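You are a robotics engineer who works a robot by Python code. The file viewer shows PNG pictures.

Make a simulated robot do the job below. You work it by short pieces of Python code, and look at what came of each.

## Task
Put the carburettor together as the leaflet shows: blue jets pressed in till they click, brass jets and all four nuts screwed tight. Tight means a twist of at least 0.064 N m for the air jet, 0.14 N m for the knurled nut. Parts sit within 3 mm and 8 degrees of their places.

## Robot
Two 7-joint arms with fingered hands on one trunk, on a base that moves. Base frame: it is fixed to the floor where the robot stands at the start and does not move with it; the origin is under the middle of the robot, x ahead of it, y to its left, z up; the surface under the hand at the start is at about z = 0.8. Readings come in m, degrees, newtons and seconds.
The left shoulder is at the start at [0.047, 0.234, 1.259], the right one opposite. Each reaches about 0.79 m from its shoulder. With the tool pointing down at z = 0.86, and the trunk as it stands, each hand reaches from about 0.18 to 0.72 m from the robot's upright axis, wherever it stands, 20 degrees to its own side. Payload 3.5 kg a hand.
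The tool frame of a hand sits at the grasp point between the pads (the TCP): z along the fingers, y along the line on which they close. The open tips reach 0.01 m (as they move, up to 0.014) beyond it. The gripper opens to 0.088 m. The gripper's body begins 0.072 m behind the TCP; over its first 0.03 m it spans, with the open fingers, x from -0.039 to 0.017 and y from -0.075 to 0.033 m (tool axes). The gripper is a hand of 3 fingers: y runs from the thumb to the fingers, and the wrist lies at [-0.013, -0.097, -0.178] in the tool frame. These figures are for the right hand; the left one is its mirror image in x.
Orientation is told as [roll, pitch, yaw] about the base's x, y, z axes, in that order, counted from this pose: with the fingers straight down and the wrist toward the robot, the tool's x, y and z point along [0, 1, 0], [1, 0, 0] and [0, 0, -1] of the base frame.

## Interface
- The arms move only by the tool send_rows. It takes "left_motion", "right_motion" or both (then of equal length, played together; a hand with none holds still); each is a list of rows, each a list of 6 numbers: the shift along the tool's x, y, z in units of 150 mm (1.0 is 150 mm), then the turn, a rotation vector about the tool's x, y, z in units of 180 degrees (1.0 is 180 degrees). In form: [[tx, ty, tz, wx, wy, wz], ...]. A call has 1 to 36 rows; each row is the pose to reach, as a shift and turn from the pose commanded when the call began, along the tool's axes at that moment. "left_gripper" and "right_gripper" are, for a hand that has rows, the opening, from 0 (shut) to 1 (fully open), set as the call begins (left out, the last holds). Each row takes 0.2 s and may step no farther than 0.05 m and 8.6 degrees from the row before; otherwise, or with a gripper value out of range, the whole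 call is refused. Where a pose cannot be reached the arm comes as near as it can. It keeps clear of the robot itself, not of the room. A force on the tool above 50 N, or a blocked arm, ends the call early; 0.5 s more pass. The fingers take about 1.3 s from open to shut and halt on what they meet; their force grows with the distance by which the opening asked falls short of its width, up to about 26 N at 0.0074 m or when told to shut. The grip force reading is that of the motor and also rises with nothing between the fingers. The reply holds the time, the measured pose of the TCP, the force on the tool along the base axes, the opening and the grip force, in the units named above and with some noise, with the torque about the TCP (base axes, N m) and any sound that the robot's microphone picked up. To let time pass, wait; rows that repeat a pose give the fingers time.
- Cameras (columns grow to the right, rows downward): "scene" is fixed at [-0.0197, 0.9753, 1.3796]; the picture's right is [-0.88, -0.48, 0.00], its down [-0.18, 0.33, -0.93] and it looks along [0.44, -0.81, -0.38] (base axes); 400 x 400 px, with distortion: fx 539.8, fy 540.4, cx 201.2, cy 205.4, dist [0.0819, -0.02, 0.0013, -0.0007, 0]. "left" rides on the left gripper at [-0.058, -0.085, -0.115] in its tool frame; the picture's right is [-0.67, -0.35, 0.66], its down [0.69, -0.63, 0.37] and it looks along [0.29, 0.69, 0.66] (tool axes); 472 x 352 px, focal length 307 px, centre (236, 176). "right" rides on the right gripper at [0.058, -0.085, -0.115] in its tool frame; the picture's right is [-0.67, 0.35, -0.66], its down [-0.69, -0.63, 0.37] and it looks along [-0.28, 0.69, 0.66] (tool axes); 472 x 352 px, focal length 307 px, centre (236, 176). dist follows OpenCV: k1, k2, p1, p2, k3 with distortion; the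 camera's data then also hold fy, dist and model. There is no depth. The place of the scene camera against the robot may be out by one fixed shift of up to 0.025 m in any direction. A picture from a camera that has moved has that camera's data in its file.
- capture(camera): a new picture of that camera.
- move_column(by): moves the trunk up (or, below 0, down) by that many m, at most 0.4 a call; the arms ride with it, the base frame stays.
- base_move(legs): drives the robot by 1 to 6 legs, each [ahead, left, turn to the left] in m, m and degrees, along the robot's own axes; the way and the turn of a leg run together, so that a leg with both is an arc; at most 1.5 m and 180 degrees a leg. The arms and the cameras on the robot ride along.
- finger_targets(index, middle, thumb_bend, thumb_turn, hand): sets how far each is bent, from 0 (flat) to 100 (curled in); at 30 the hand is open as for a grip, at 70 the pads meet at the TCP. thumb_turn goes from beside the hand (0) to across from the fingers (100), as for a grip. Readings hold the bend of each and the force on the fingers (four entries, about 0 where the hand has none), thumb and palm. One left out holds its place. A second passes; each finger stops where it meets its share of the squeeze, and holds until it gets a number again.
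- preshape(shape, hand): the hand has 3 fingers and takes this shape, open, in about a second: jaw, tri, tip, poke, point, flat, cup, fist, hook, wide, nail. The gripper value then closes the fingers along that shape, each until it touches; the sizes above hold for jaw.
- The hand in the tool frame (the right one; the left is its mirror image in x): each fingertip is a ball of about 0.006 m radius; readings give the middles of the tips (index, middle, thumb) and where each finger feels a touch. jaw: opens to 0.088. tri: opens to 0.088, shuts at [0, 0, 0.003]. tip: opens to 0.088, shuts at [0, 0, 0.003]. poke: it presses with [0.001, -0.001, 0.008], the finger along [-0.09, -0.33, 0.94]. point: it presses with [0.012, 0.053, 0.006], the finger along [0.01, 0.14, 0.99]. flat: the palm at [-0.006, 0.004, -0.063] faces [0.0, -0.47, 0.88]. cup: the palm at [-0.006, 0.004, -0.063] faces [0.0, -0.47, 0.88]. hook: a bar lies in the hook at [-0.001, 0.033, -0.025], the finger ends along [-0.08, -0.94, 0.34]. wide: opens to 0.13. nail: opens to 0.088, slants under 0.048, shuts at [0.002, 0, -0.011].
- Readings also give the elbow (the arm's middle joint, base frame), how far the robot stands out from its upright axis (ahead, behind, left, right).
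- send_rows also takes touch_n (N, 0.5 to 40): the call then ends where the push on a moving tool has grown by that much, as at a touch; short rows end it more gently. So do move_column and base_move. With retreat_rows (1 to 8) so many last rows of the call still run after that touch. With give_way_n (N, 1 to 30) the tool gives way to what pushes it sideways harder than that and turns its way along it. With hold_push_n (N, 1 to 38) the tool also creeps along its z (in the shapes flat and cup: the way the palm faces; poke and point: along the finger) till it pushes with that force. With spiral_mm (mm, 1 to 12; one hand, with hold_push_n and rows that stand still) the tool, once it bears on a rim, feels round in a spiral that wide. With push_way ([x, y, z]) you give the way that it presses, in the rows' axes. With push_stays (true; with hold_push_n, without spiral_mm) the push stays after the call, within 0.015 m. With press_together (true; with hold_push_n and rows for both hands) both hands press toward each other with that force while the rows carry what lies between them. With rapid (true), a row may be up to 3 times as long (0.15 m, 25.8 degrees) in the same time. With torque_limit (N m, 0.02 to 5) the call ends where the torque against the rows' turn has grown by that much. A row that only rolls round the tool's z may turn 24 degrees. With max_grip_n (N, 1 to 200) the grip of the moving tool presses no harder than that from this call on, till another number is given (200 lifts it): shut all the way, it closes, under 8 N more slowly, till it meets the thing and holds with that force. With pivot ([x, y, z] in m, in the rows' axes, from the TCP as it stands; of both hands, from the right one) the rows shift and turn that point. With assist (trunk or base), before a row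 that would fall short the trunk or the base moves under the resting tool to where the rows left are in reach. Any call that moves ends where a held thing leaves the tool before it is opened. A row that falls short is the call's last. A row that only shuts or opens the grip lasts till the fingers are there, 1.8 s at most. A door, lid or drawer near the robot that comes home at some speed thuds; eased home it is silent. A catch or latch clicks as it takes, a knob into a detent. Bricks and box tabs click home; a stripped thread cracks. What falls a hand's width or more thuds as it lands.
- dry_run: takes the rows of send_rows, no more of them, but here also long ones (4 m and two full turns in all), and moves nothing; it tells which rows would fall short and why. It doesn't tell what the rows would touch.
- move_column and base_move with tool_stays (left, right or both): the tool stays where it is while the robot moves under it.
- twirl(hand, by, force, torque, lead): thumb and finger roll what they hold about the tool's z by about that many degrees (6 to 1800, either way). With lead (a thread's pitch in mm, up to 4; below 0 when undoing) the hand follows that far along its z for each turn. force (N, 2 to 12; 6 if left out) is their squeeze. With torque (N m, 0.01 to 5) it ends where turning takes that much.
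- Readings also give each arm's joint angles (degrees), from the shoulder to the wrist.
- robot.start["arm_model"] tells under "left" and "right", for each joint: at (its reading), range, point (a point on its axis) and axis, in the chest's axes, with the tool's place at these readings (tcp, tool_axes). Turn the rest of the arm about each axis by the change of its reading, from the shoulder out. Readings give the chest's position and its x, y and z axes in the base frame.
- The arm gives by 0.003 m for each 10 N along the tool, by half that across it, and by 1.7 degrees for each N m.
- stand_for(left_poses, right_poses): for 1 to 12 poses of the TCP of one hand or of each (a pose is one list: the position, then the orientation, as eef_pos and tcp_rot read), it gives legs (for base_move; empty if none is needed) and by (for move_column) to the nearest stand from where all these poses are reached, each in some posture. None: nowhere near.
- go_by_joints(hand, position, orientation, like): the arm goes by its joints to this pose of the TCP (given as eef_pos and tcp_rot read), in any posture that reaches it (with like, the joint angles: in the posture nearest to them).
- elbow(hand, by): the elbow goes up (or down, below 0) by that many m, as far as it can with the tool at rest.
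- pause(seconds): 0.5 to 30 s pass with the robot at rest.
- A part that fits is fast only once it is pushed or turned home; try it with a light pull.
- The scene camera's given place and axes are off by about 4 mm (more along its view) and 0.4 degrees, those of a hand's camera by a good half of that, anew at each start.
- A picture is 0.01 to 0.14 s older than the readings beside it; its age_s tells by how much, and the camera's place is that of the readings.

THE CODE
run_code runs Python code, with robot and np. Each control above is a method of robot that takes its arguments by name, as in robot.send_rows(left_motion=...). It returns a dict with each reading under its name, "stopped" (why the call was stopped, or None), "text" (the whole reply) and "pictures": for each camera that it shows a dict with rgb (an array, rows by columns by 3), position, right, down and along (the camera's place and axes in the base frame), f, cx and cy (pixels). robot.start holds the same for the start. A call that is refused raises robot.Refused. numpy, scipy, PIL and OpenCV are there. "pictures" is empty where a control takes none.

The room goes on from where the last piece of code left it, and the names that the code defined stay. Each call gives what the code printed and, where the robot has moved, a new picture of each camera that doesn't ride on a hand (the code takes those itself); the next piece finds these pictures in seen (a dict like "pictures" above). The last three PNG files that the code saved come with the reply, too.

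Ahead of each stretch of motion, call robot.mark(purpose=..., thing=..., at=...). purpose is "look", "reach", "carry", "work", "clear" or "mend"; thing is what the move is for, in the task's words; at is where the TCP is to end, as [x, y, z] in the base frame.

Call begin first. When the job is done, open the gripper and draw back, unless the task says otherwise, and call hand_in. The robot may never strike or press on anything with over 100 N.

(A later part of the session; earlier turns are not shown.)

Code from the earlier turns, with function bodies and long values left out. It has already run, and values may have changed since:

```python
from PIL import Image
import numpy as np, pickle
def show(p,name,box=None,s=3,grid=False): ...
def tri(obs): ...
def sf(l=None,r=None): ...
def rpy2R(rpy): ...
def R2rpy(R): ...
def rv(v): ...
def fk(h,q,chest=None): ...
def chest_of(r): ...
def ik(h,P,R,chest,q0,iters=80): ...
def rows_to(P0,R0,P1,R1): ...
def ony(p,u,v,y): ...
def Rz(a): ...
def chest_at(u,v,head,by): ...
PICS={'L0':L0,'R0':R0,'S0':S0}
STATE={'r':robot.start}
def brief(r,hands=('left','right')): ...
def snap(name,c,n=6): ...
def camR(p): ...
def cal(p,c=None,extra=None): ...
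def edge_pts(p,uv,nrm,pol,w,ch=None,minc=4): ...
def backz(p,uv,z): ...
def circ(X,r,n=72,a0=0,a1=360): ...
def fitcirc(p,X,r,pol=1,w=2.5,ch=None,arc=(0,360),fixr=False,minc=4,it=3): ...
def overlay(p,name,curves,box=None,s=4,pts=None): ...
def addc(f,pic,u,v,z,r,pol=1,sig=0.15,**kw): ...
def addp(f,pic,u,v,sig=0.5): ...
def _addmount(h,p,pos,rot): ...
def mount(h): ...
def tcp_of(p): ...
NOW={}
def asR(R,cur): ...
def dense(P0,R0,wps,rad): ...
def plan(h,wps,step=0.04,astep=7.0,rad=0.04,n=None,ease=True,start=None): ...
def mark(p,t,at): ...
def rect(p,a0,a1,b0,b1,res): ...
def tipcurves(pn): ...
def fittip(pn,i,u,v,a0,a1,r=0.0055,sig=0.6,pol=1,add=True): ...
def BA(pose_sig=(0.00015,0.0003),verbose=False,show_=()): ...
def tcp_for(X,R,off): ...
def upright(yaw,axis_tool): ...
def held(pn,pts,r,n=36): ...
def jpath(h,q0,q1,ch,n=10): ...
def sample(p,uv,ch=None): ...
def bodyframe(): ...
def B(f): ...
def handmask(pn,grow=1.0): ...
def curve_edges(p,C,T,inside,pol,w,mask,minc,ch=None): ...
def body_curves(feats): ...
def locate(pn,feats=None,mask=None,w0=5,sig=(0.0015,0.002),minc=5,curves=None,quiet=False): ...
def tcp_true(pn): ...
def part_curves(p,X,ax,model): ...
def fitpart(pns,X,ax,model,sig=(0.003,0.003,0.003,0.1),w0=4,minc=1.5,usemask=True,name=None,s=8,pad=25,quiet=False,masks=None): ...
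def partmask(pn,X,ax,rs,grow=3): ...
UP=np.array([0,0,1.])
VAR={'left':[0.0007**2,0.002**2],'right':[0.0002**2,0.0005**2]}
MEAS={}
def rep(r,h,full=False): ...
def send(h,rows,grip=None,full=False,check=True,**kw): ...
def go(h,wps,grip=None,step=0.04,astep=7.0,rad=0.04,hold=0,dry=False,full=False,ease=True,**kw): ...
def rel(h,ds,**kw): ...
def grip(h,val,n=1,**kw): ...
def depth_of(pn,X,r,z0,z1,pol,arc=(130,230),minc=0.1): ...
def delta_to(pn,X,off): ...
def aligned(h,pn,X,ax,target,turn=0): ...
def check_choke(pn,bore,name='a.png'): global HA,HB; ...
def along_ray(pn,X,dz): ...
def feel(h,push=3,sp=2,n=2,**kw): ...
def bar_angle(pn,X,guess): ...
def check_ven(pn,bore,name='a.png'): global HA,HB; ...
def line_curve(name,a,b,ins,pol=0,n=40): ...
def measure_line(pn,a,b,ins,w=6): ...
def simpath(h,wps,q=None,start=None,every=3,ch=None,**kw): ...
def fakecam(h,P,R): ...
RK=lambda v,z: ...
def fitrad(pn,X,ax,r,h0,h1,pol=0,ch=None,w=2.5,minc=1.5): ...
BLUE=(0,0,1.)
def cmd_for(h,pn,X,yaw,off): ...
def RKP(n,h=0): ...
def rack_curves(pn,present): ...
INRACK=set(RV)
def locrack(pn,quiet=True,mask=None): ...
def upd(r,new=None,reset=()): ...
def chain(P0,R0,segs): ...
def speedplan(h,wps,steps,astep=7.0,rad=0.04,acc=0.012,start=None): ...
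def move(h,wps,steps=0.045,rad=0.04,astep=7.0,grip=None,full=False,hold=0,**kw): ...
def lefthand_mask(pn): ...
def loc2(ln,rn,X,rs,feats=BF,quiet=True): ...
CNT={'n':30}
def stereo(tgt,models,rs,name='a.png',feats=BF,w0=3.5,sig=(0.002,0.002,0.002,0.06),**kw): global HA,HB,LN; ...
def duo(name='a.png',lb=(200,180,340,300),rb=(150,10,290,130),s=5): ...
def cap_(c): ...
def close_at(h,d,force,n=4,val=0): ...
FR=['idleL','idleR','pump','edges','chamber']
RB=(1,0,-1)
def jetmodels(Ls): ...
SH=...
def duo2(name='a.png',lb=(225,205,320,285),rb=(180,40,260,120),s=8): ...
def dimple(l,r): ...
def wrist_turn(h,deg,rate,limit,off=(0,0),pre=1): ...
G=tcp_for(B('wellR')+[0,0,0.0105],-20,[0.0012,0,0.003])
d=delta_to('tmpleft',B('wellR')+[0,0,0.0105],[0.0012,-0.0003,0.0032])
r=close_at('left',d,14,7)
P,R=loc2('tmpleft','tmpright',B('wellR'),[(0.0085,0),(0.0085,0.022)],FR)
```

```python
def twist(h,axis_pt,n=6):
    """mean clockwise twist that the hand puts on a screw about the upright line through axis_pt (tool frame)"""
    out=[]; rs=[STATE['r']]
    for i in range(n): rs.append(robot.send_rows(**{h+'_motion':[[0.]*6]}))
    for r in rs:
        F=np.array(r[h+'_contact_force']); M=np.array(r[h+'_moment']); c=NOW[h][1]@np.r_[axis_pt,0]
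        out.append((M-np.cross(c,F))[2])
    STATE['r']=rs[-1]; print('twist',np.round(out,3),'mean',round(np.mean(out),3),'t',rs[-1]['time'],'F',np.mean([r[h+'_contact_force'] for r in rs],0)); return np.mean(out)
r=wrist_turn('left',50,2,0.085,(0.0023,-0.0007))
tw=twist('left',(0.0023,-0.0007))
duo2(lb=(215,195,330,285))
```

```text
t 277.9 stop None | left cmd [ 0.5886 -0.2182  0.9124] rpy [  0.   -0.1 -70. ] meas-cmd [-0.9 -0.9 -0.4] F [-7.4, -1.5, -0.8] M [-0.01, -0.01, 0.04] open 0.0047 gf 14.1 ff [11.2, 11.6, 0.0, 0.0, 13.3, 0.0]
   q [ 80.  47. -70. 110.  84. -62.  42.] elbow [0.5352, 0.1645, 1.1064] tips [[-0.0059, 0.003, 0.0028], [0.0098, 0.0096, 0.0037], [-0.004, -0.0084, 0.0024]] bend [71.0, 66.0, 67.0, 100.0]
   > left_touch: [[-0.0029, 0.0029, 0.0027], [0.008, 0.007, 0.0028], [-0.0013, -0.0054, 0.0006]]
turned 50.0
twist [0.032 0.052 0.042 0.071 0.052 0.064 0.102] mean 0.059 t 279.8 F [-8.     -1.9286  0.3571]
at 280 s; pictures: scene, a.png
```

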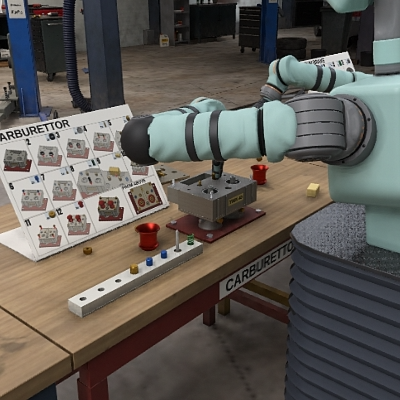

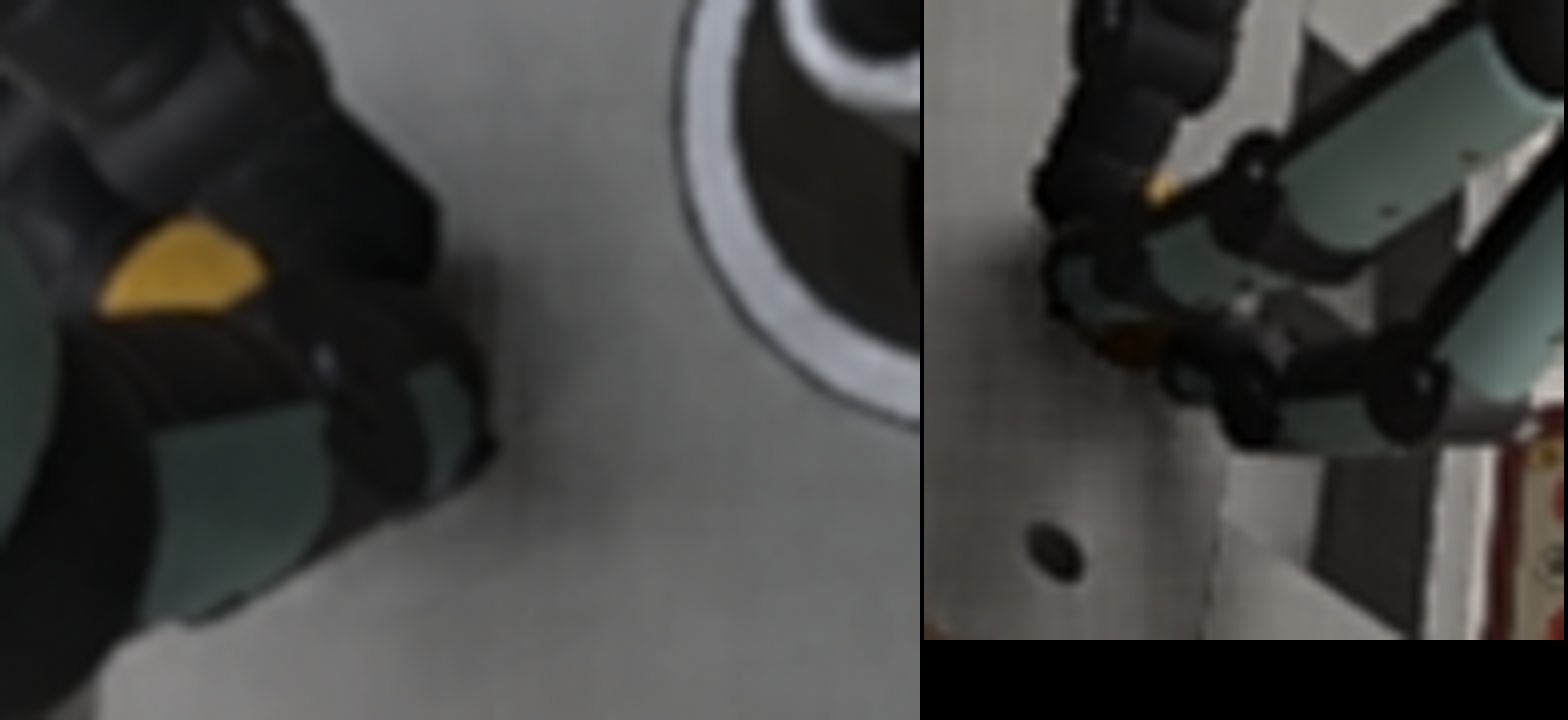

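```python
P,R=loc2('tmpleft','tmpright',B('wellR'),[(0.0085,0),(0.0085,0.022)],FR,quiet=False); c=R.T@(B('wellR')+[0,0,0.0105]-P); print('jet in tool',c)
F=np.array([-8.0,-1.93,0.36]); c0=NOW['left'][1]@[0.0023,-0.0007,0]; c1=R@c
print('twist about the jet',0.059+np.cross(c0,F)[2]-np.cross(c1,F)[2], 'F tool',R.T@F)
print(STATE['r']['text'])
```

```text
tmpleft cam adj mm [ 0.95 -0.3   0.43] deg [0.08 0.15 0.11] {'idleR': (30, 0.1), 'pump': (28, 0.46), 'right': (26, 0.2), 'near': (13, 0.12), 'chn': (6, 0.1), 'chf': (5, 0.04)}
tmpright cam adj mm [ 0.56 -0.86  1.14] deg [-0.05  0.01  0.04] {'idleR': (30, 0.11), 'pump': (30, 0.14), 'left': (10, 0.25), 'right': (40, 0.15), 'near': (17, 0.06), 'far': (9, 0.8), 'chn': (5, 0.16), 'chf': (13, 0.18), 'chR': (10, 0.11)}
true-cmd [-1.3 -1.4 -0. ] [  0.1   -0.05 -70.03]
jet in tool [0.0053 0.0006 0.0026]
twist about the jet 0.06692349136141514 F tool [-8.1775 -0.9179 -0.3756]
time: 279.8
left_eef_pos: [0.5875, -0.2196, 0.9123]
left_tcp_rot: [0.3, -0.2, -70.1]
left_contact_force: [-7.6, -1.8, 1.1]
left_mean force: [-8.26, -2.5, -0.07]
left_moment: [0.0, -0.01, 0.11]
left_opening: 0.0045
left_gripper_force: 13.6
left_shape: jaw
left_bend: [71.0, 66.0, 67.0, 100.0]
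left_finger forces: [11.4, 13.0, 0.1, 0.1, 14.2, 0.0]
left_fingertips: [[-0.0051, 0.002, 0.0033], [0.0105, 0.0103, 0.0039], [-0.0017, -0.0079, 0.0029]]
left_touch: [[-0.0034, 0.002, 0.0019], [0.008, 0.0071, 0.0025], [0.0, -0.0061, 0.0015]]
left_joint angles: [80.3, 46.8, -70.4, 110.0, 83.1, -62.9, 42.9]
left_elbow: [0.5377, 0.1627, 1.1079]
right_eef_pos: [0.5546, -0.3906, 0.9644]
right_tcp_rot: [0.4, -0.2, 57.6]
right_contact_force: [0.4, 0.5, 0.9]
right_mean force: [0.47, 0.05, 0.55]
right_moment: [-0.01, -0.02, 0.03]
right_opening: 0.0549
right_gripper_force: 0.1
right_shape: jaw
right_bend: [45.0, 46.0, 45.0, 99.0]
right_finger forces: [0.0, 0.1, 0.0, 0.0, 0.1, 0.0]
right_fingertips: [[0.0057, 0.0325, 0.0037], [-0.0102, 0.0334, 0.0026], [-0.0002, -0.034, 0.0026]]
right_joint angles: [57.8, 66.5, -37.7, 111.5, 116.6, -79.2, 4.7]
right_elbow: [0.2811, -0.6407, 1.086]
left joints allow a turn about the tool's z of: [110.0, -90.0]
trunk travel left (down, up): [-0.214, 0.24]
robot x, y, heading: [0.1268, -0.1248, -11.4]
stands out: [0.512, 0.253, 0.422, 0.547]
chest position: [0.1431, -0.1305, 1.1368]
chest axes: [[0.9677, -0.1987, -0.155], [0.2014, 0.9795, 0.0015], [0.1515, -0.0326, 0.9879]]
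at 280 s; pictures: none, as the robot has not moved
```

```python
def wrist_turn(h,deg,rate,limit,off=(0,0),pre=0,shift=(0,0),**kw):
    rows=[]; c=np.array([off[0],off[1],0.])
    for a in list(np.zeros(pre))+list(np.arange(rate,deg+1e-6,rate)):
        t=c-Rz(a)@c+Rz(a)@np.r_[shift,0]*a/deg; rows.append([t[0]/0.15,t[1]/0.15,0.,0.,0.,a/180])
    rows=[[float(x) for x in w] for w in rows]; y0=R2rpy(NOW[h][1])[2]
    r=send(h,rows,None,True,torque_limit=limit,**kw); print('turned',round(y0-R2rpy(NOW[h][1])[2],1)); return r
r=wrist_turn('left',20,2.5,0.04,(0.0045,0.0004),max_grip_n=19)
duo2(lb=(215,195,330,285))
P,R=loc2('tmpleft','tmpright',B('wellR'),[(0.0085,0),(0.0085,0.022)],FR,quiet=False); c=R.T@(B('wellR')+[0,0,0.0105]-P); print('jet in tool',c)
tw=twist('left',c[:2])
```

```text
t 281.8 stop None | left cmd [ 0.5884 -0.2166  0.9124] rpy [  0.  -0. -90.] meas-cmd [-1.7 -1.7 -0.1] F [-11.8, -2.2, 0.2] M [-0.02, 0.08, -0.01] open 0.0011 gf 19.0 ff [20.5, 10.2, 0.0, 0.0, 0.0, 0.0]
   q [ 79.  46. -68. 103. 102. -62.   9.] elbow [0.5372, 0.1639, 1.0956] tips [[-0.0053, -0.0006, 0.0018], [0.0086, 0.0105, 0.0043], [-0.0052, -0.0046, 0.0007]] bend [72.0, 66.0, 69.0, 100.0]
   > left_touch: [[-0.0027, -0.0015, 0.0052], [0.0079, 0.0073, 0.0047], -]
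turned 20.0
tmpleft cam adj mm [-0.19 -0.73  0.45] deg [0.05 0.15 0.07] {'idleR': (24, 0.48), 'pump': (29, 0.2), 'right': (17, 0.27), 'near': (18, 0.17), 'chn': (9, 0.09), 'chf': (5, 0.34)}
tmpright cam adj mm [ 0.12 -0.46  1.36] deg [-0.1  -0.03 -0.01] {'idleL': (15, 0.1), 'idleR': (30, 0.12), 'pump': (30, 0.07), 'left': (6, 0.4), 'right': (40, 0.11), 'near': (17, 0.12), 'far': (12, 0.69), 'chf': (12, 0.14), 'chR': (10, 0.09)}
true-cmd [-2.6 -2.5  0.1] [ -0.16  -0.13 -89.97]
jet in tool [ 0.0066 -0.0007  0.0026]
twist [-0.004  0.014  0.005  0.014  0.017  0.008  0.015] mean 0.01 t 283.8 F [-10.5571  -0.7286   0.4143]
at 284 s; pictures: scene, a.png
```

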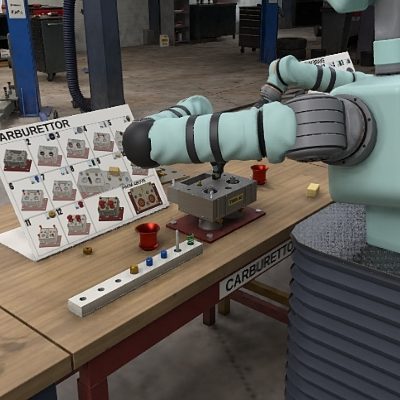

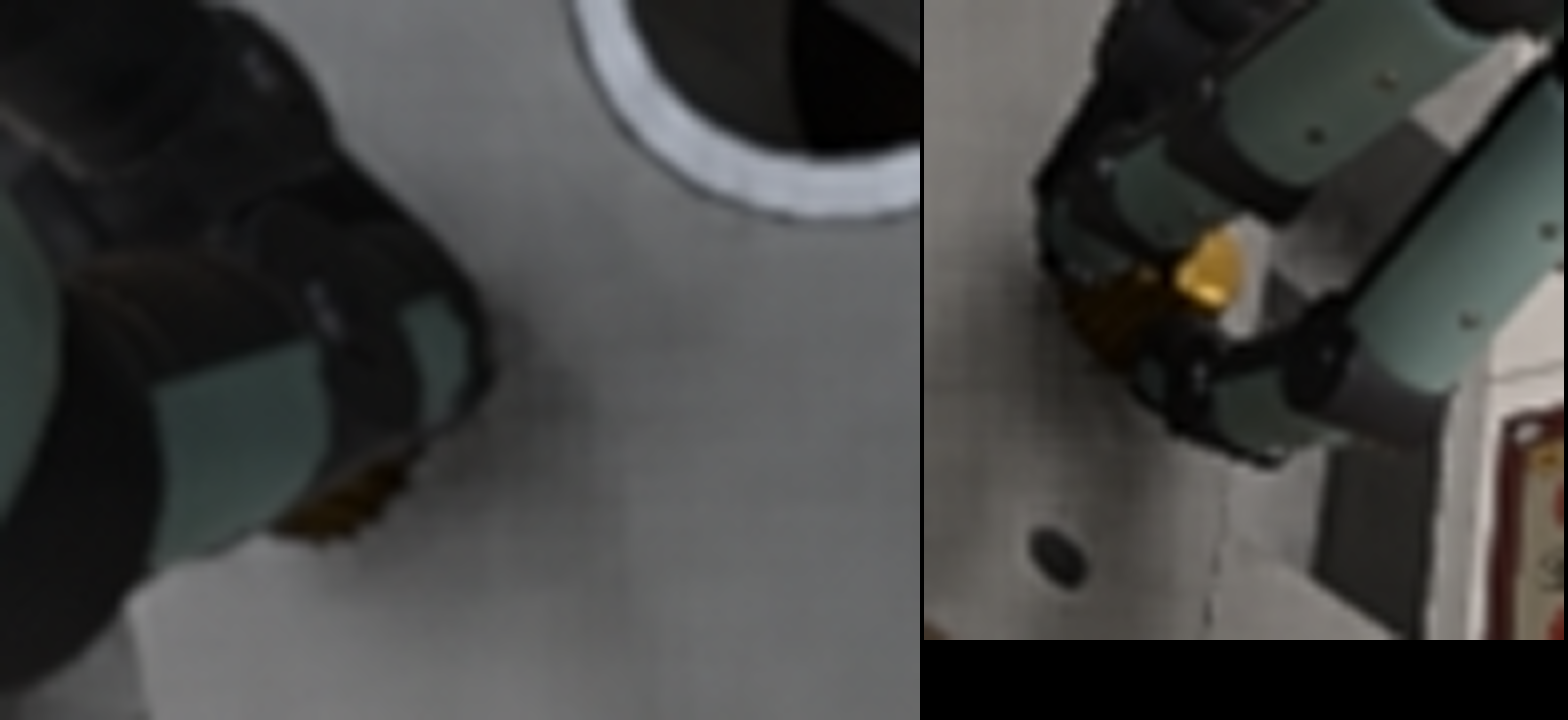

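```python
mark('clear','brass air jet',NOW['left'][0]+[0,0,0.05])
r=grip('left',0.36)
NOW['left']=MEAS['left']; VAR['left']=[0.0007**2,0.002**2]
P,R=NOW['left']; G=tcp_for(RKP('air2',0.010),-15,[0,-0.0005,0.003])
mark('reach','brass air jet',G)
r=move('left',[(P+[0,0,0.05],R),(G+[0,0,0.11],-15),(G+[0,0,0.03],-15)],steps=[0.03,0.045,0.03],rad=[0.025,0.05],full=True)
r=upd(robot.preshape(shape='tip',hand='left')); rep(r,'left')
snap('L38','left',6); P,R=locrack('L38'); print('jet in tool',R.T@(RKP('air2',0.010)-P))
snap('R38','right',6); show(PICS['R38'],'a.png',(170,20,260,125),8)
```

```text
t 286.2 stop None | left cmd [ 0.5884 -0.2166  0.9124] rpy [  0.  -0. -90.] meas-cmd [-2.8 -2.4 -0.9] F [-0.4, 0.2, 0.3] M [0.05, 0.03, -0.01] open 0.0321 gf 0.1 ff [0.1, 0.0, 0.1, 0.0, 0.1, 0.0]
   q [ 79.  46. -68. 103. 102. -62.   9.] elbow [0.538, 0.1607, 1.0969] tips [[-0.0046, 0.0218, 0.004], [0.0097, 0.0225, 0.0026], [0.0003, -0.0225, 0.0029]] bend [55.0, 56.0, 55.0, 100.0]
   > left_mean force: [-0.2, 0.22, -0.26]
   !! off command by [0.0046 0.0029 0.0015]
t 290.6 stop None | left cmd [0.5727 0.1763 0.8674] rpy [  0.   0. -15.] meas-cmd [4.6 2.9 1.5] F [0.3, -1.1, 0.3] M [-0.04, 0.02, -0.02] open 0.0326 gf 0.0 ff [0.0, 0.1, 0.0, 0.0, 0.0, 0.1]
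   q [ 50. 112. -76. 134.  43. -34.  83.] elbow [0.321, 0.3707, 1.2291] tips [[-0.0046, 0.0218, 0.004], [0.0097, 0.0225, 0.0026], [0.0003, -0.0225, 0.0029]] bend [55.0, 56.0, 55.0, 100.0]
t 291.5 stop None | left cmd [0.5727 0.1763 0.8674] rpy [  0.   0. -15.] meas-cmd [4.6 2.9 1.5] F [-0.6, -0.2, 0.1] M [-0.01, -0.01, 0.01] open 0.0875 gf 0.1 ff [0.1, 0.0, 0.1, 0.1, 0.0, 0.0]
L38 true-cmd [3.5 2.  1.9] [ -0.04  -0.32 -14.99]
jet in tool [-0.0028 -0.0036  0.0349]
at 292 s; pictures: scene, a.png
```

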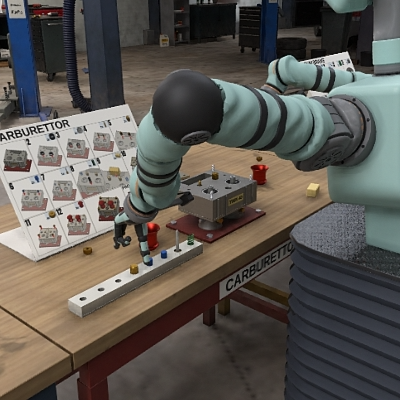

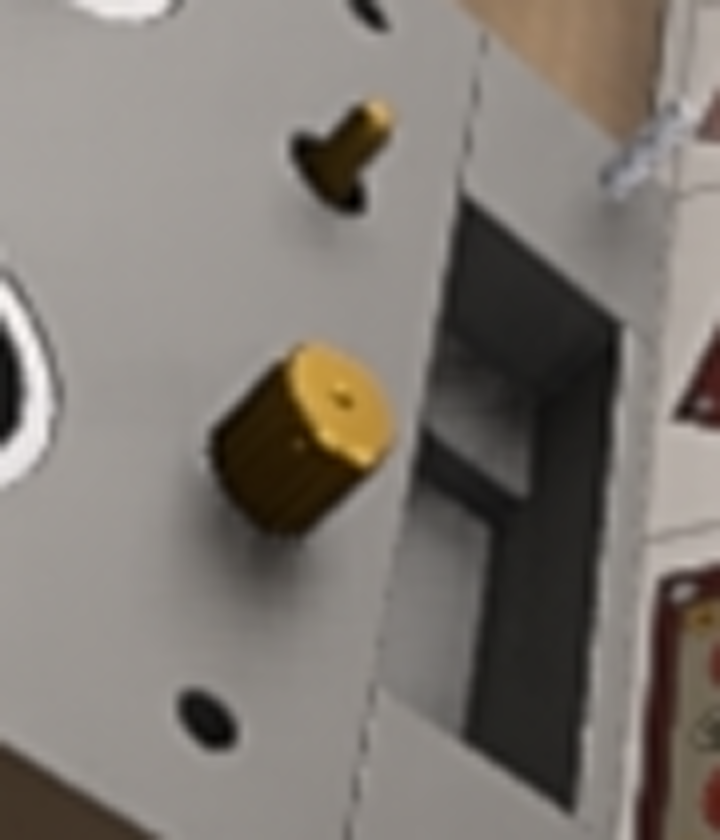

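```python
NOW['left']=(NOW['left'][0]+[0.0033,0.0023,0.0014],NOW['left'][1])
G=tcp_for(RKP('air2',0.0105),-15,[0,-0.0008,0.003])
mark('reach','brass air jet',G)
r=move('left',[(G+[0,0,0.016],-15),(G,-15)],steps=0.012,rad=0.006,grip=0.33)
snap('L39','left',6); P,R=locrack('L39'); print('jet in tool',R.T@(RKP('air2',0.0105)-P))
```

```text
t 292.8 stop None | left cmd [0.5738 0.1751 0.8379] rpy [ -0.   -0.1 -15. ] meas-cmd [ 1.  -1.4 -0. ] F [0.8, 0.0, 0.1] M [-0.01, 0.0, 0.01] open 0.0337 gf 0.0 ff [0.0, 0.1, 0.2, 0.0, 0.1, 0.0]
L39 true-cmd [ 0.2 -0.4  0.6] [ -0.09  -0.35 -15.02]
jet in tool [ 0.0012 -0.0022  0.0036]
at 293 s; pictures: scene
```

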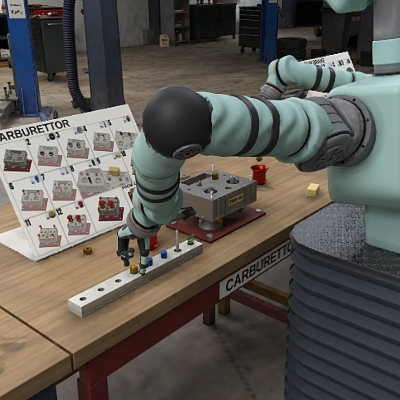

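```python
d=delta_to('L39',RKP('air2',0.0105),[0,-0.0008,0.003])*0.7
mark('reach','brass air jet',NOW['left'][0]+d)
r=close_at('left',d,9,5)
snap('L40','left',4); INRACK.discard('air2'); P,R=locrack('L40'); HB=R.T@(RKP('air2',-0.0066)-P); print('shank end in tool',HB); HA=np.array([0,0,-1.])
P,R=NOW['left']; T=tcp_for(B('wellL')+[0,0,0.020],-30,HB)
mark('carry','brass air jet',T-[0,0,0.022])
r=move('left',[(P+[0,0,0.02],R),(P+[0,0,0.13],R),(T+[0,0,0.025],-30),(T,-30)],steps=[0.012,0.045,0.045,0.015],rad=[0,0.05,0.02],full=True)
snap('L41','left',8); snap('R41','right',8); CNT['n']=41
FL2=['idleL','idleR','pump','edges','chamber']
P,R=tcp_of(PICS['L41']); P,R=loc2('L41','R41',P+R@HB,[(0.0085,0),(0.0085,0.023)],FL2)
Xb,_=fitpart(['L41','R41'],P+R@HB,UP,SH,sig=(0.002,0.002,0.002,0.02),w0=3.5,usemask=False,name='b.png'); print((Xb-B('wellL'))*1e3,R.T@(Xb-P))
a=overlay('L41',None,[],box=(225,205,310,275),s=10); b=overlay('R41',None,[],box=(200,0,270,70),s=10); Image.fromarray(np.hstack([a,b])).save('a.png')
```

```text
t 294.3 stop None | left cmd [0.5734 0.1763 0.8369] rpy [ -0.   -0.2 -15. ] meas-cmd [ 0.7  0.3 -1.3] F [-0.7, 1.0, 1.0] M [0.0, 0.04, -0.01] open 0.0117 gf 9.3 ff [8.4, 0.1, 0.0, 0.1, 8.4, 0.0]
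   q [ 47. 107. -77. 132.  32. -35.  91.] elbow [0.3382, 0.3724, 1.2047] tips [[-0.0013, 0.0101, 0.0024], [0.0068, -0.0028, -0.0427], [-0.0009, -0.0127, 0.0017]] bend [66.0, 95.0, 64.0, 100.0]
   > left_mean force: [-0.27, -0.03, 0.36]
   > left_touch: [[0.0, 0.0067, 0.0028], -, [-0.0012, -0.0088, 0.0024]]
L40 true-cmd [0.5 0.2 0.4] [ -0.07  -0.29 -15.01]
shank end in tool [-0.0004 -0.0017  0.0195]
t 298.5 stop None | left cmd [ 0.6079 -0.1579  0.9386] rpy [ -0.   0. -30.] meas-cmd [ 1.9  0.5 -0.5] F [-0.2, -0.4, -1.0] M [-0.03, -0.05, 0.0] open 0.0089 gf 8.9 ff [8.5, 0.0, 0.1, 0.0, 8.5, 0.0]
   q [ 81.  53. -69. 121.  76. -90.  98.] elbow [0.5307, 0.1882, 1.1254] tips [[-0.0002, 0.0094, 0.0018], [0.0068, -0.0032, -0.0476], [0.0004, -0.0134, 0.0039]] bend [66.0, 100.0, 66.0, 100.0]
   > left_touch: [[-0.0001, 0.0071, 0.003], -, [-0.0005, -0.0093, 0.0025]]
true-cmd [ 0.7  0.1 -0.9] [ -0.01   0.12 -29.75]
part [ 0.6083 -0.1571  0.9184] tilt [-0.08 -0.26] sd [0.14 0.15 0.24] [1.11 1.1 ] [(9, 0.1), (16, -0.17), (5, 0.33), (5, -0.0)]
[ 2.9499  0.5931 19.0343] [ 0.0005 -0.0007  0.0194]
at 299 s; pictures: scene, b.png, a.png
```

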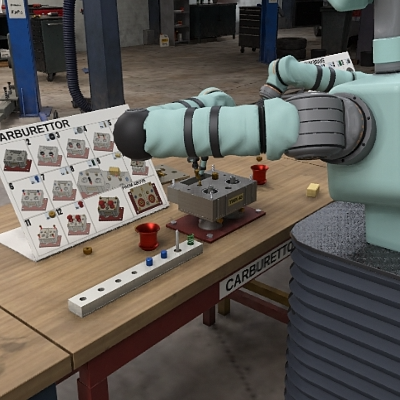

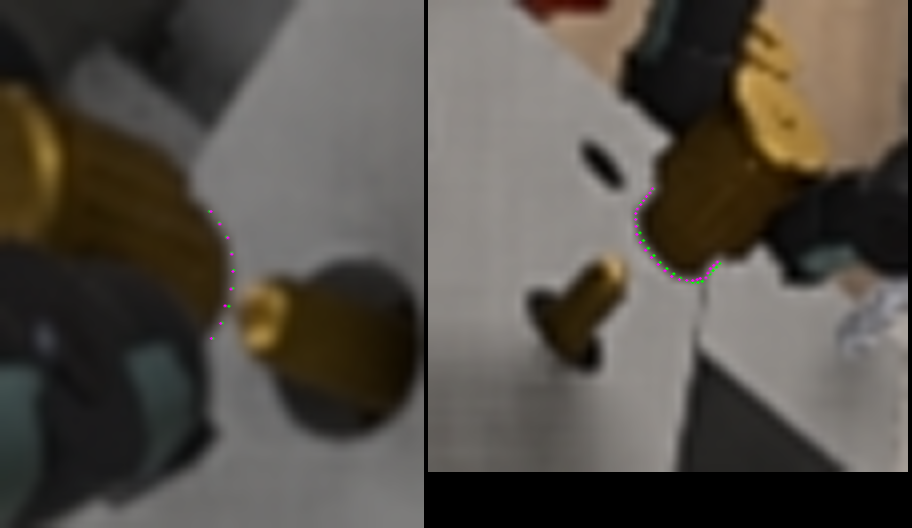

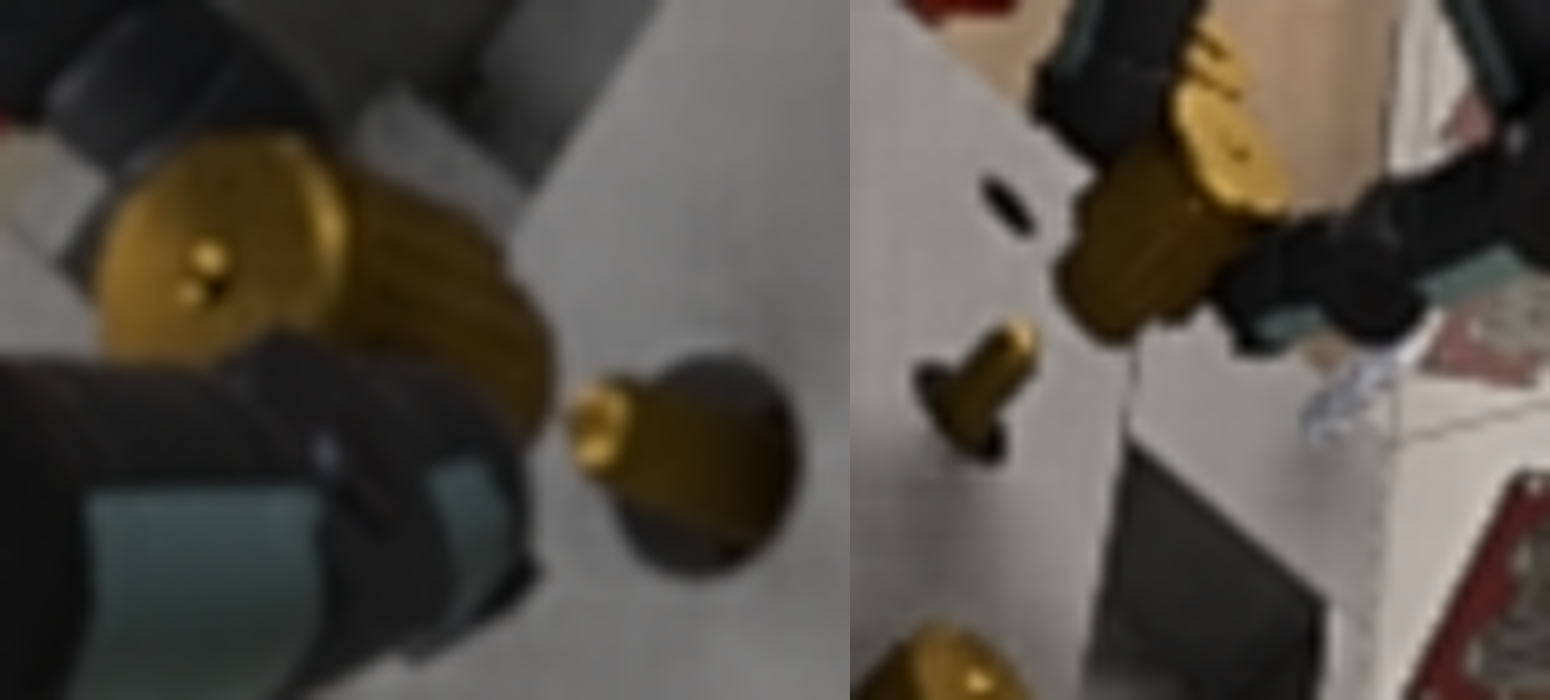

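```python
Xt,e=tri([(cal('L41'),225+205/10-.5,205+277/10-.5),(cal('R41'),200+(1240-850)/10-.5,152/10-.5)]); ax=(Xt-Xb)/np.linalg.norm(Xt-Xb); print(np.degrees(ax[:2]),e)
HB=R.T@(Xb-P)
P1,R1=aligned('left','L41',Xb+ax*0.002,None,B('wellL')+[-0.0001,0,0.002+0.0155])
mark('carry','brass air jet',P1-[0,0,0.0175])
r=move('left',[(P1,R1),(P1-[0,0,0.020],R1)],steps=[0.004,0.004],rad=0.0005,touch_n=3,full=True)
duo2(rb=(190,0,270,80))
P,R=loc2('tmpleft','tmpright',B('wellL'),[(0.0085,0),(0.0085,0.022)],FL2); print('shank end',(P+R@HB-B('wellL'))*1e3,'TCP',(P-B('wellL'))*1e3)
```

```text
[ 0.7711 -0.9543] [array([-0.2, -0.1]), array([-0.1,  0. ])]
t 300.2 stop None | left cmd [ 0.6051 -0.1583  0.9152] rpy [ -0.    0.  -29.9] meas-cmd [0.6 0.4 0.3] F [0.4, -0.2, 2.3] M [-0.03, 0.0, 0.0] open 0.0103 gf 9.6 ff [9.2, 0.0, 0.0, 0.0, 8.7, 0.0]
   q [ 78.  51. -70. 121.  72. -89.  99.] elbow [0.5285, 0.1921, 1.1061] tips [[0.0006, 0.0096, 0.0042], [0.0076, -0.0026, -0.0487], [-0.0005, -0.0113, 0.0024]] bend [65.0, 100.0, 64.0, 100.0]
   > left_touch: [[0.0002, 0.0076, 0.0035], -, [-0.0004, -0.0078, 0.0019]]
true-cmd [0.4 0.2 0.9] [ -0.06  -0.03 -29.79]
shank end [-0.1967  0.2702 -2.6526] TCP [ 0.1408 -0.427  16.7242]
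at 300 s; pictures: scene, a.png
```

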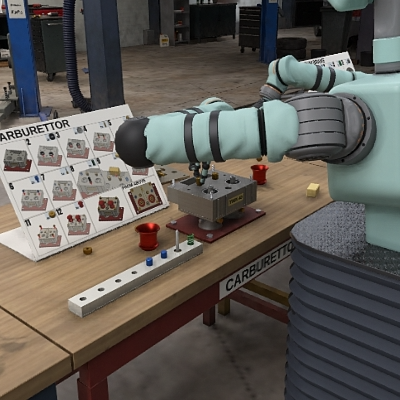

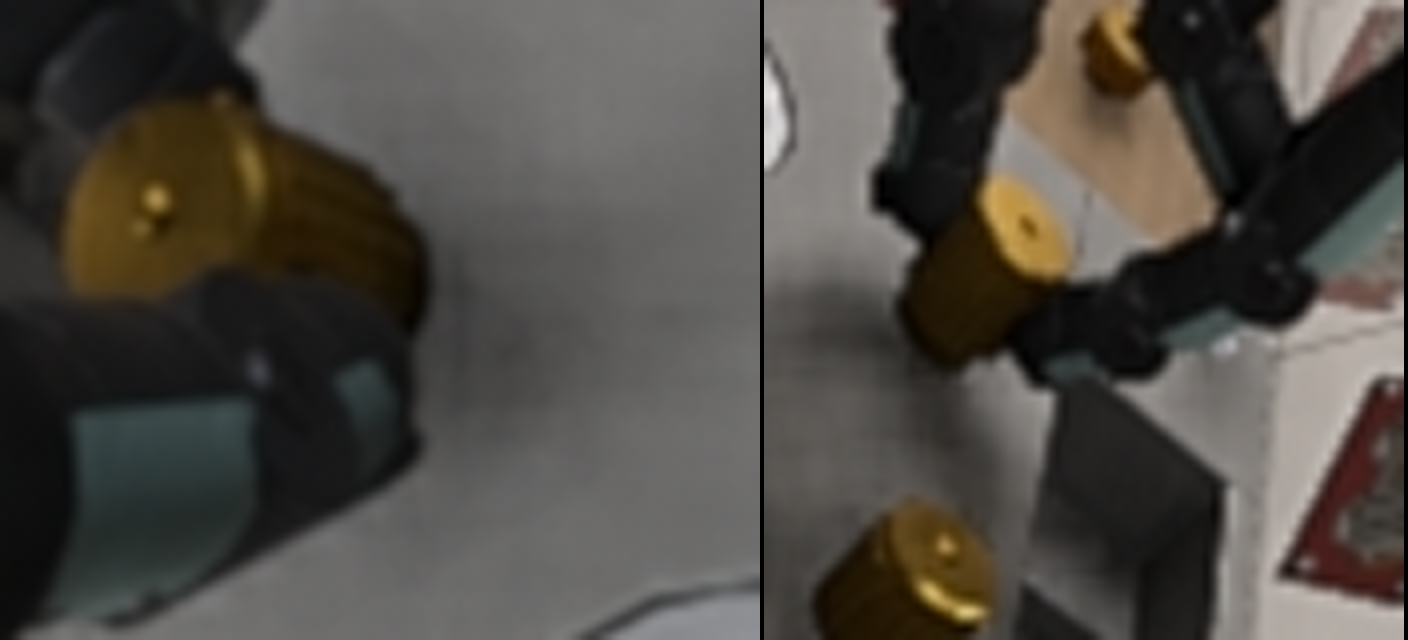

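```python
mark('work','brass air jet',NOW['left'][0]-[0,0,0.0025])
r=upd(robot.twirl(hand='left',by=900,force=7,torque=0.085,lead=0.8),reset=['left']); rep(r,'left',True)
duo2(rb=(190,0,270,80))
P,R=loc2('tmpleft','tmpright',B('wellL'),[(0.0085,0),(0.0085,0.022)],FL2); print('jet in tool',R.T@(B('wellL')-P)*1e3)
JT=[[('c',0.008,0.0143,110,250,-1,RB)],[('c',0.008,0.0143,150,250,-1,RB)]]
def jet_height(w,guess):
    X,_=fitpart(['tmpleft'],B(w)+[0,0,guess],UP,[('c',0.008,0.0143,100,260,-1,RB)],sig=(0.0001,0.0001,0.003,0.001),usemask=False,quiet=True); print(w,'head over top',round((X-B(w))[2]*1e3,2))
jet_height('wellL',0.0015)
```

```text
t 357.6 stop None | left cmd [ 0.6062 -0.1578  0.9134] rpy [ -0.    0.1 -29.8] meas-cmd [0. 0. 0.] F [-0.6, -0.2, 0.3] M [-0.02, -0.02, 0.01] open 0.0174 gf 0.1 ff [0.1, 0.0, 0.0, 0.0, 0.1, 0.0]
   q [ 78.  51. -70. 121.  72. -89.  98.] elbow [0.5282, 0.1915, 1.1093] tips [[-0.0013, 0.0148, 0.0033], [0.0069, -0.0023, -0.0426], [0.0001, -0.0171, 0.0022]] bend [61.0, 96.0, 61.0, 100.0]
   > fingers rolled: 901.0
   > strokes: 29
true-cmd [-0.7  0.3 -0.2] [ -0.02   0.06 -29.75]
jet in tool [-0.3233 -0.0451 13.8318]
wellL head over top 1.75
at 358 s; pictures: scene, a.png
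```

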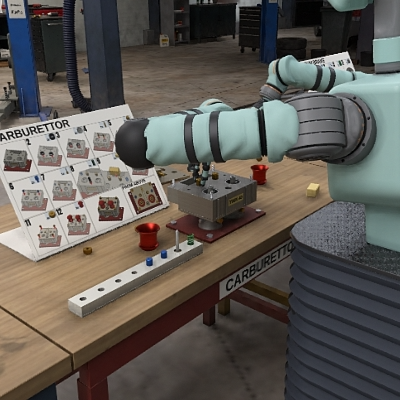

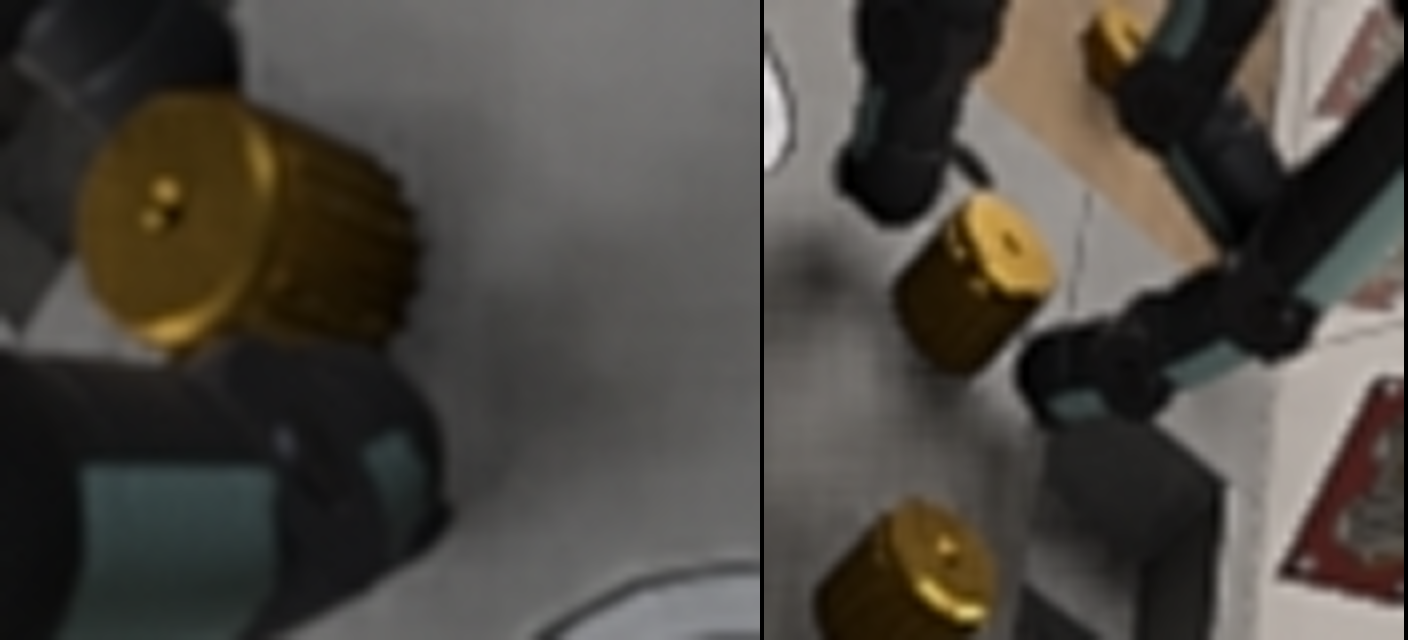

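```python
mark('work','brass air jet',NOW['left'][0])
r=upd(robot.twirl(hand='left',by=900,force=8,torque=0.085,lead=0.1),reset=['left']); rep(r,'left',True)
duo2(rb=(190,0,270,80))
P,R=loc2('tmpleft','tmpright',B('wellL'),[(0.0085,0),(0.0085,0.022)],FL2); print('jet in tool',R.T@(B('wellL')-P)*1e3)
jet_height('wellL',0.0005)
```

```text
t 416.3 stop the twist at the wrist rose to the torque asked for | left cmd [ 0.6038 -0.1546  0.9111] rpy [  0.2   0.2 -74.5] meas-cmd [0. 0. 0.] F [-0.4, 0.2, 0.6] M [-0.01, 0.01, 0.02] open 0.0205 gf 0.0 ff [0.6, 0.0, 0.0, 0.0, 0.4, 0.0]
   q [ 80.  59. -74. 112.  92. -54.  25.] elbow [0.5183, 0.2181, 1.1313] tips [[0.0002, 0.018, 0.0029], [0.0076, -0.0022, -0.0501], [-0.0012, -0.0119, 0.0024]] bend [59.0, 100.0, 63.0, 100.0]
   > left_mean force: [0.34, 0.33, 1.2]
   > left_touch: [[-0.0014, 0.0195, 0.0108], -, [-0.0048, -0.0153, 0.0098]]
   > fingers rolled: 513.0
   > strokes: 13
   > stopped: the twist at the wrist rose to the torque asked for
true-cmd [-0.6 -0.4 -0.5] [  0.19   0.2  -74.5 ]
jet in tool [ 1.2536  3.1816 11.295 ]
wellL head over top 1.0
at 416 s; pictures: scene, a.png
```

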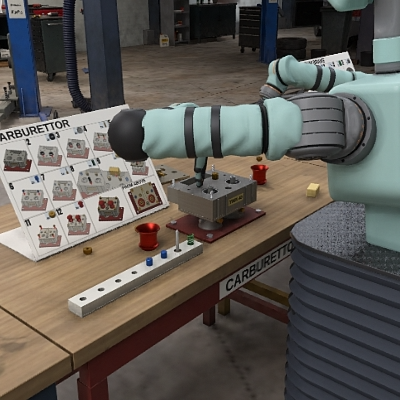

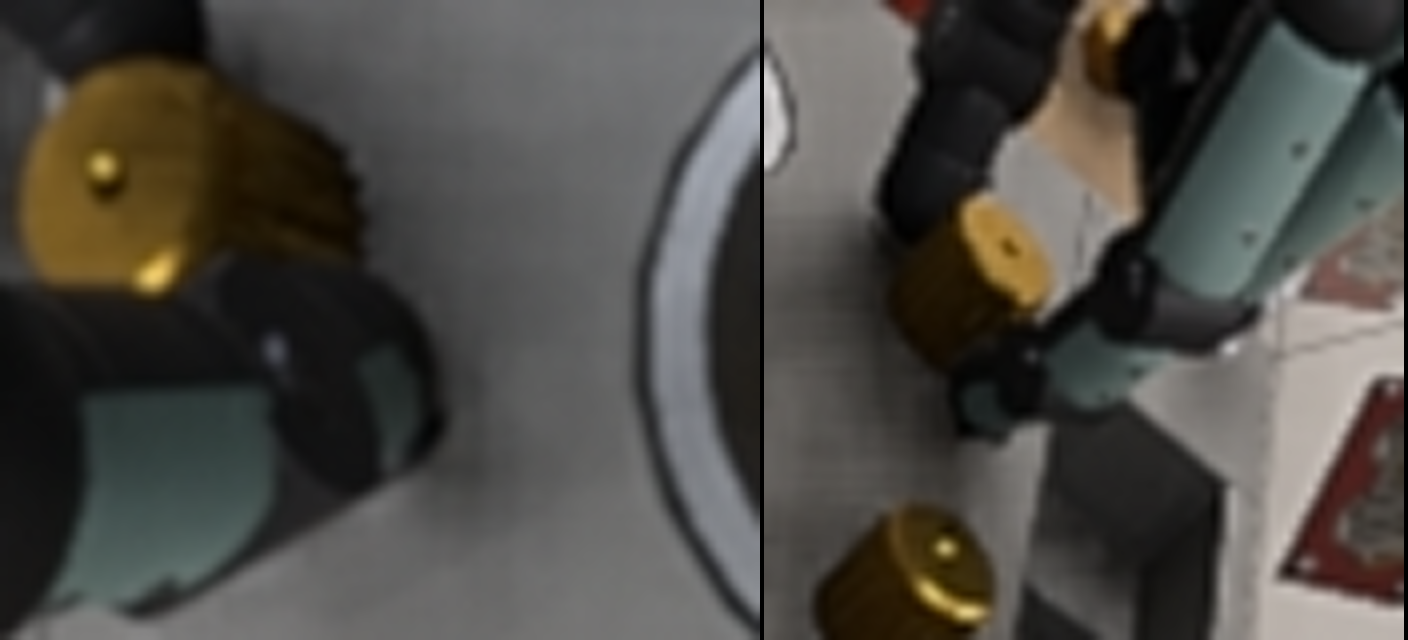

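```python
G,Rg=cmd_for('left','tmpleft',B('wellL')+[0,0,0.0105],-25,[0,-0.0005,0.003])
P,R=NOW['left']
mark('work','brass air jet',G)
r=move('left',[(P+(G-P)*[1,1,0.8],R),(G,Rg)],steps=[0.005,0.045],astep=8,rad=0,grip=0.28)
duo2(rb=(190,0,270,80))
P,R=loc2('tmpleft','tmpright',B('wellL'),[(0.0085,0),(0.0085,0.022)],FL2); print('jet in tool',R.T@(B('wellL')-P)*1e3); jet_height('wellL',0.0005)
```

```text
t 418.7 stop None | left cmd [ 0.6064 -0.1578  0.9133] rpy [ -0.    0.  -25.1] meas-cmd [ 0.2 -1.1  0. ] F [0.5, 0.4, 0.9] M [0.0, 0.02, 0.01] open 0.0271 gf 0.0 ff [0.0, 0.1, 0.0, 0.1, 0.1, 0.0]
true-cmd [-0.3 -0.8 -0.1] [ -0.12   0.12 -25.44]
jet in tool [ 0.478  -1.0518 13.9074]
wellL head over top 1.28
at 419 s; pictures: scene, a.png
```

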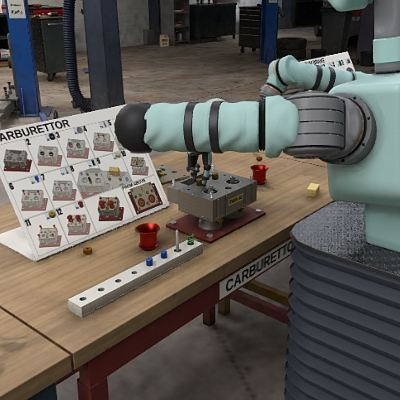

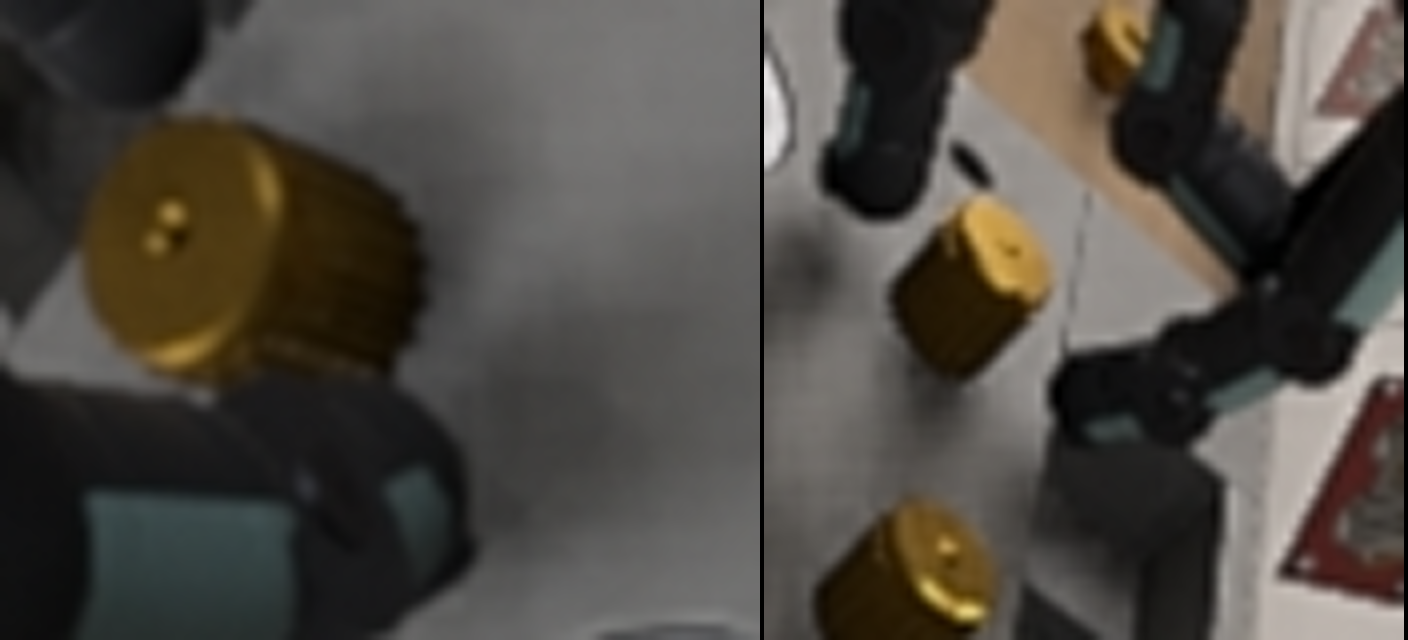

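```python
def jh(pn,X):
    Y,_=fitpart([pn],X+[0,0,0.0005],UP,[('c',0.008,0.0143,100,260,-1,RB)],sig=(0.0001,0.0001,0.003,0.001),usemask=False,quiet=True)
    Z,_=fitpart([pn],X+[0,0,0.0005],UP,[('c',0.008,0.0,-20,60,1,BLUE)],sig=(0.0001,0.0001,0.003,0.001),usemask=False,quiet=True)
    return round((Y-X)[2]*1e3,2),round((Z-X)[2]*1e3,2)
print('rack',jh('L35',RKP('air1')),jh('L39',RKP('air2')),jh('L35',RKP('air2')),'wellL',jh('tmpleft',B('wellL')),'wellR',jh('tmpleft',B('wellR')))
X1,e=dimple((225+168/8-.5,205+230/8-.5),(190+(1012-764)/8-.5,250/8-.5)); print('dimple',(X1-B('wellL'))*1e3,e)
cs=[circ(B(w),0.008,24) for w in ['wellL','wellR']]+[circ(B(w)+[0,0,0.0155],0.0075,24) for w in ['wellL','wellR']]
a=overlay('tmpleft',None,cs,box=(225,130,370,270),s=7); b=overlay('tmpright',None,cs,box=(180,10,250,100),s=7); Image.fromarray(np.hstack([a,np.pad(b,((0,a.shape[0]-b.shape[0]),(0,0),(0,0)))])).save('a.png')
```

```text
rack (np.float64(1.22), np.float64(-0.26)) (np.float64(1.47), np.float64(-0.01)) (np.float64(0.05), np.float64(-0.2)) wellL (np.float64(1.28), np.float64(0.14)) wellR (np.float64(0.93), np.float64(0.23))
dimple [ 0.3266 -0.1647 16.3427] [array([-0., -0.]), array([-0.,  0.])]
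at 419 s; pictures: a.png
```

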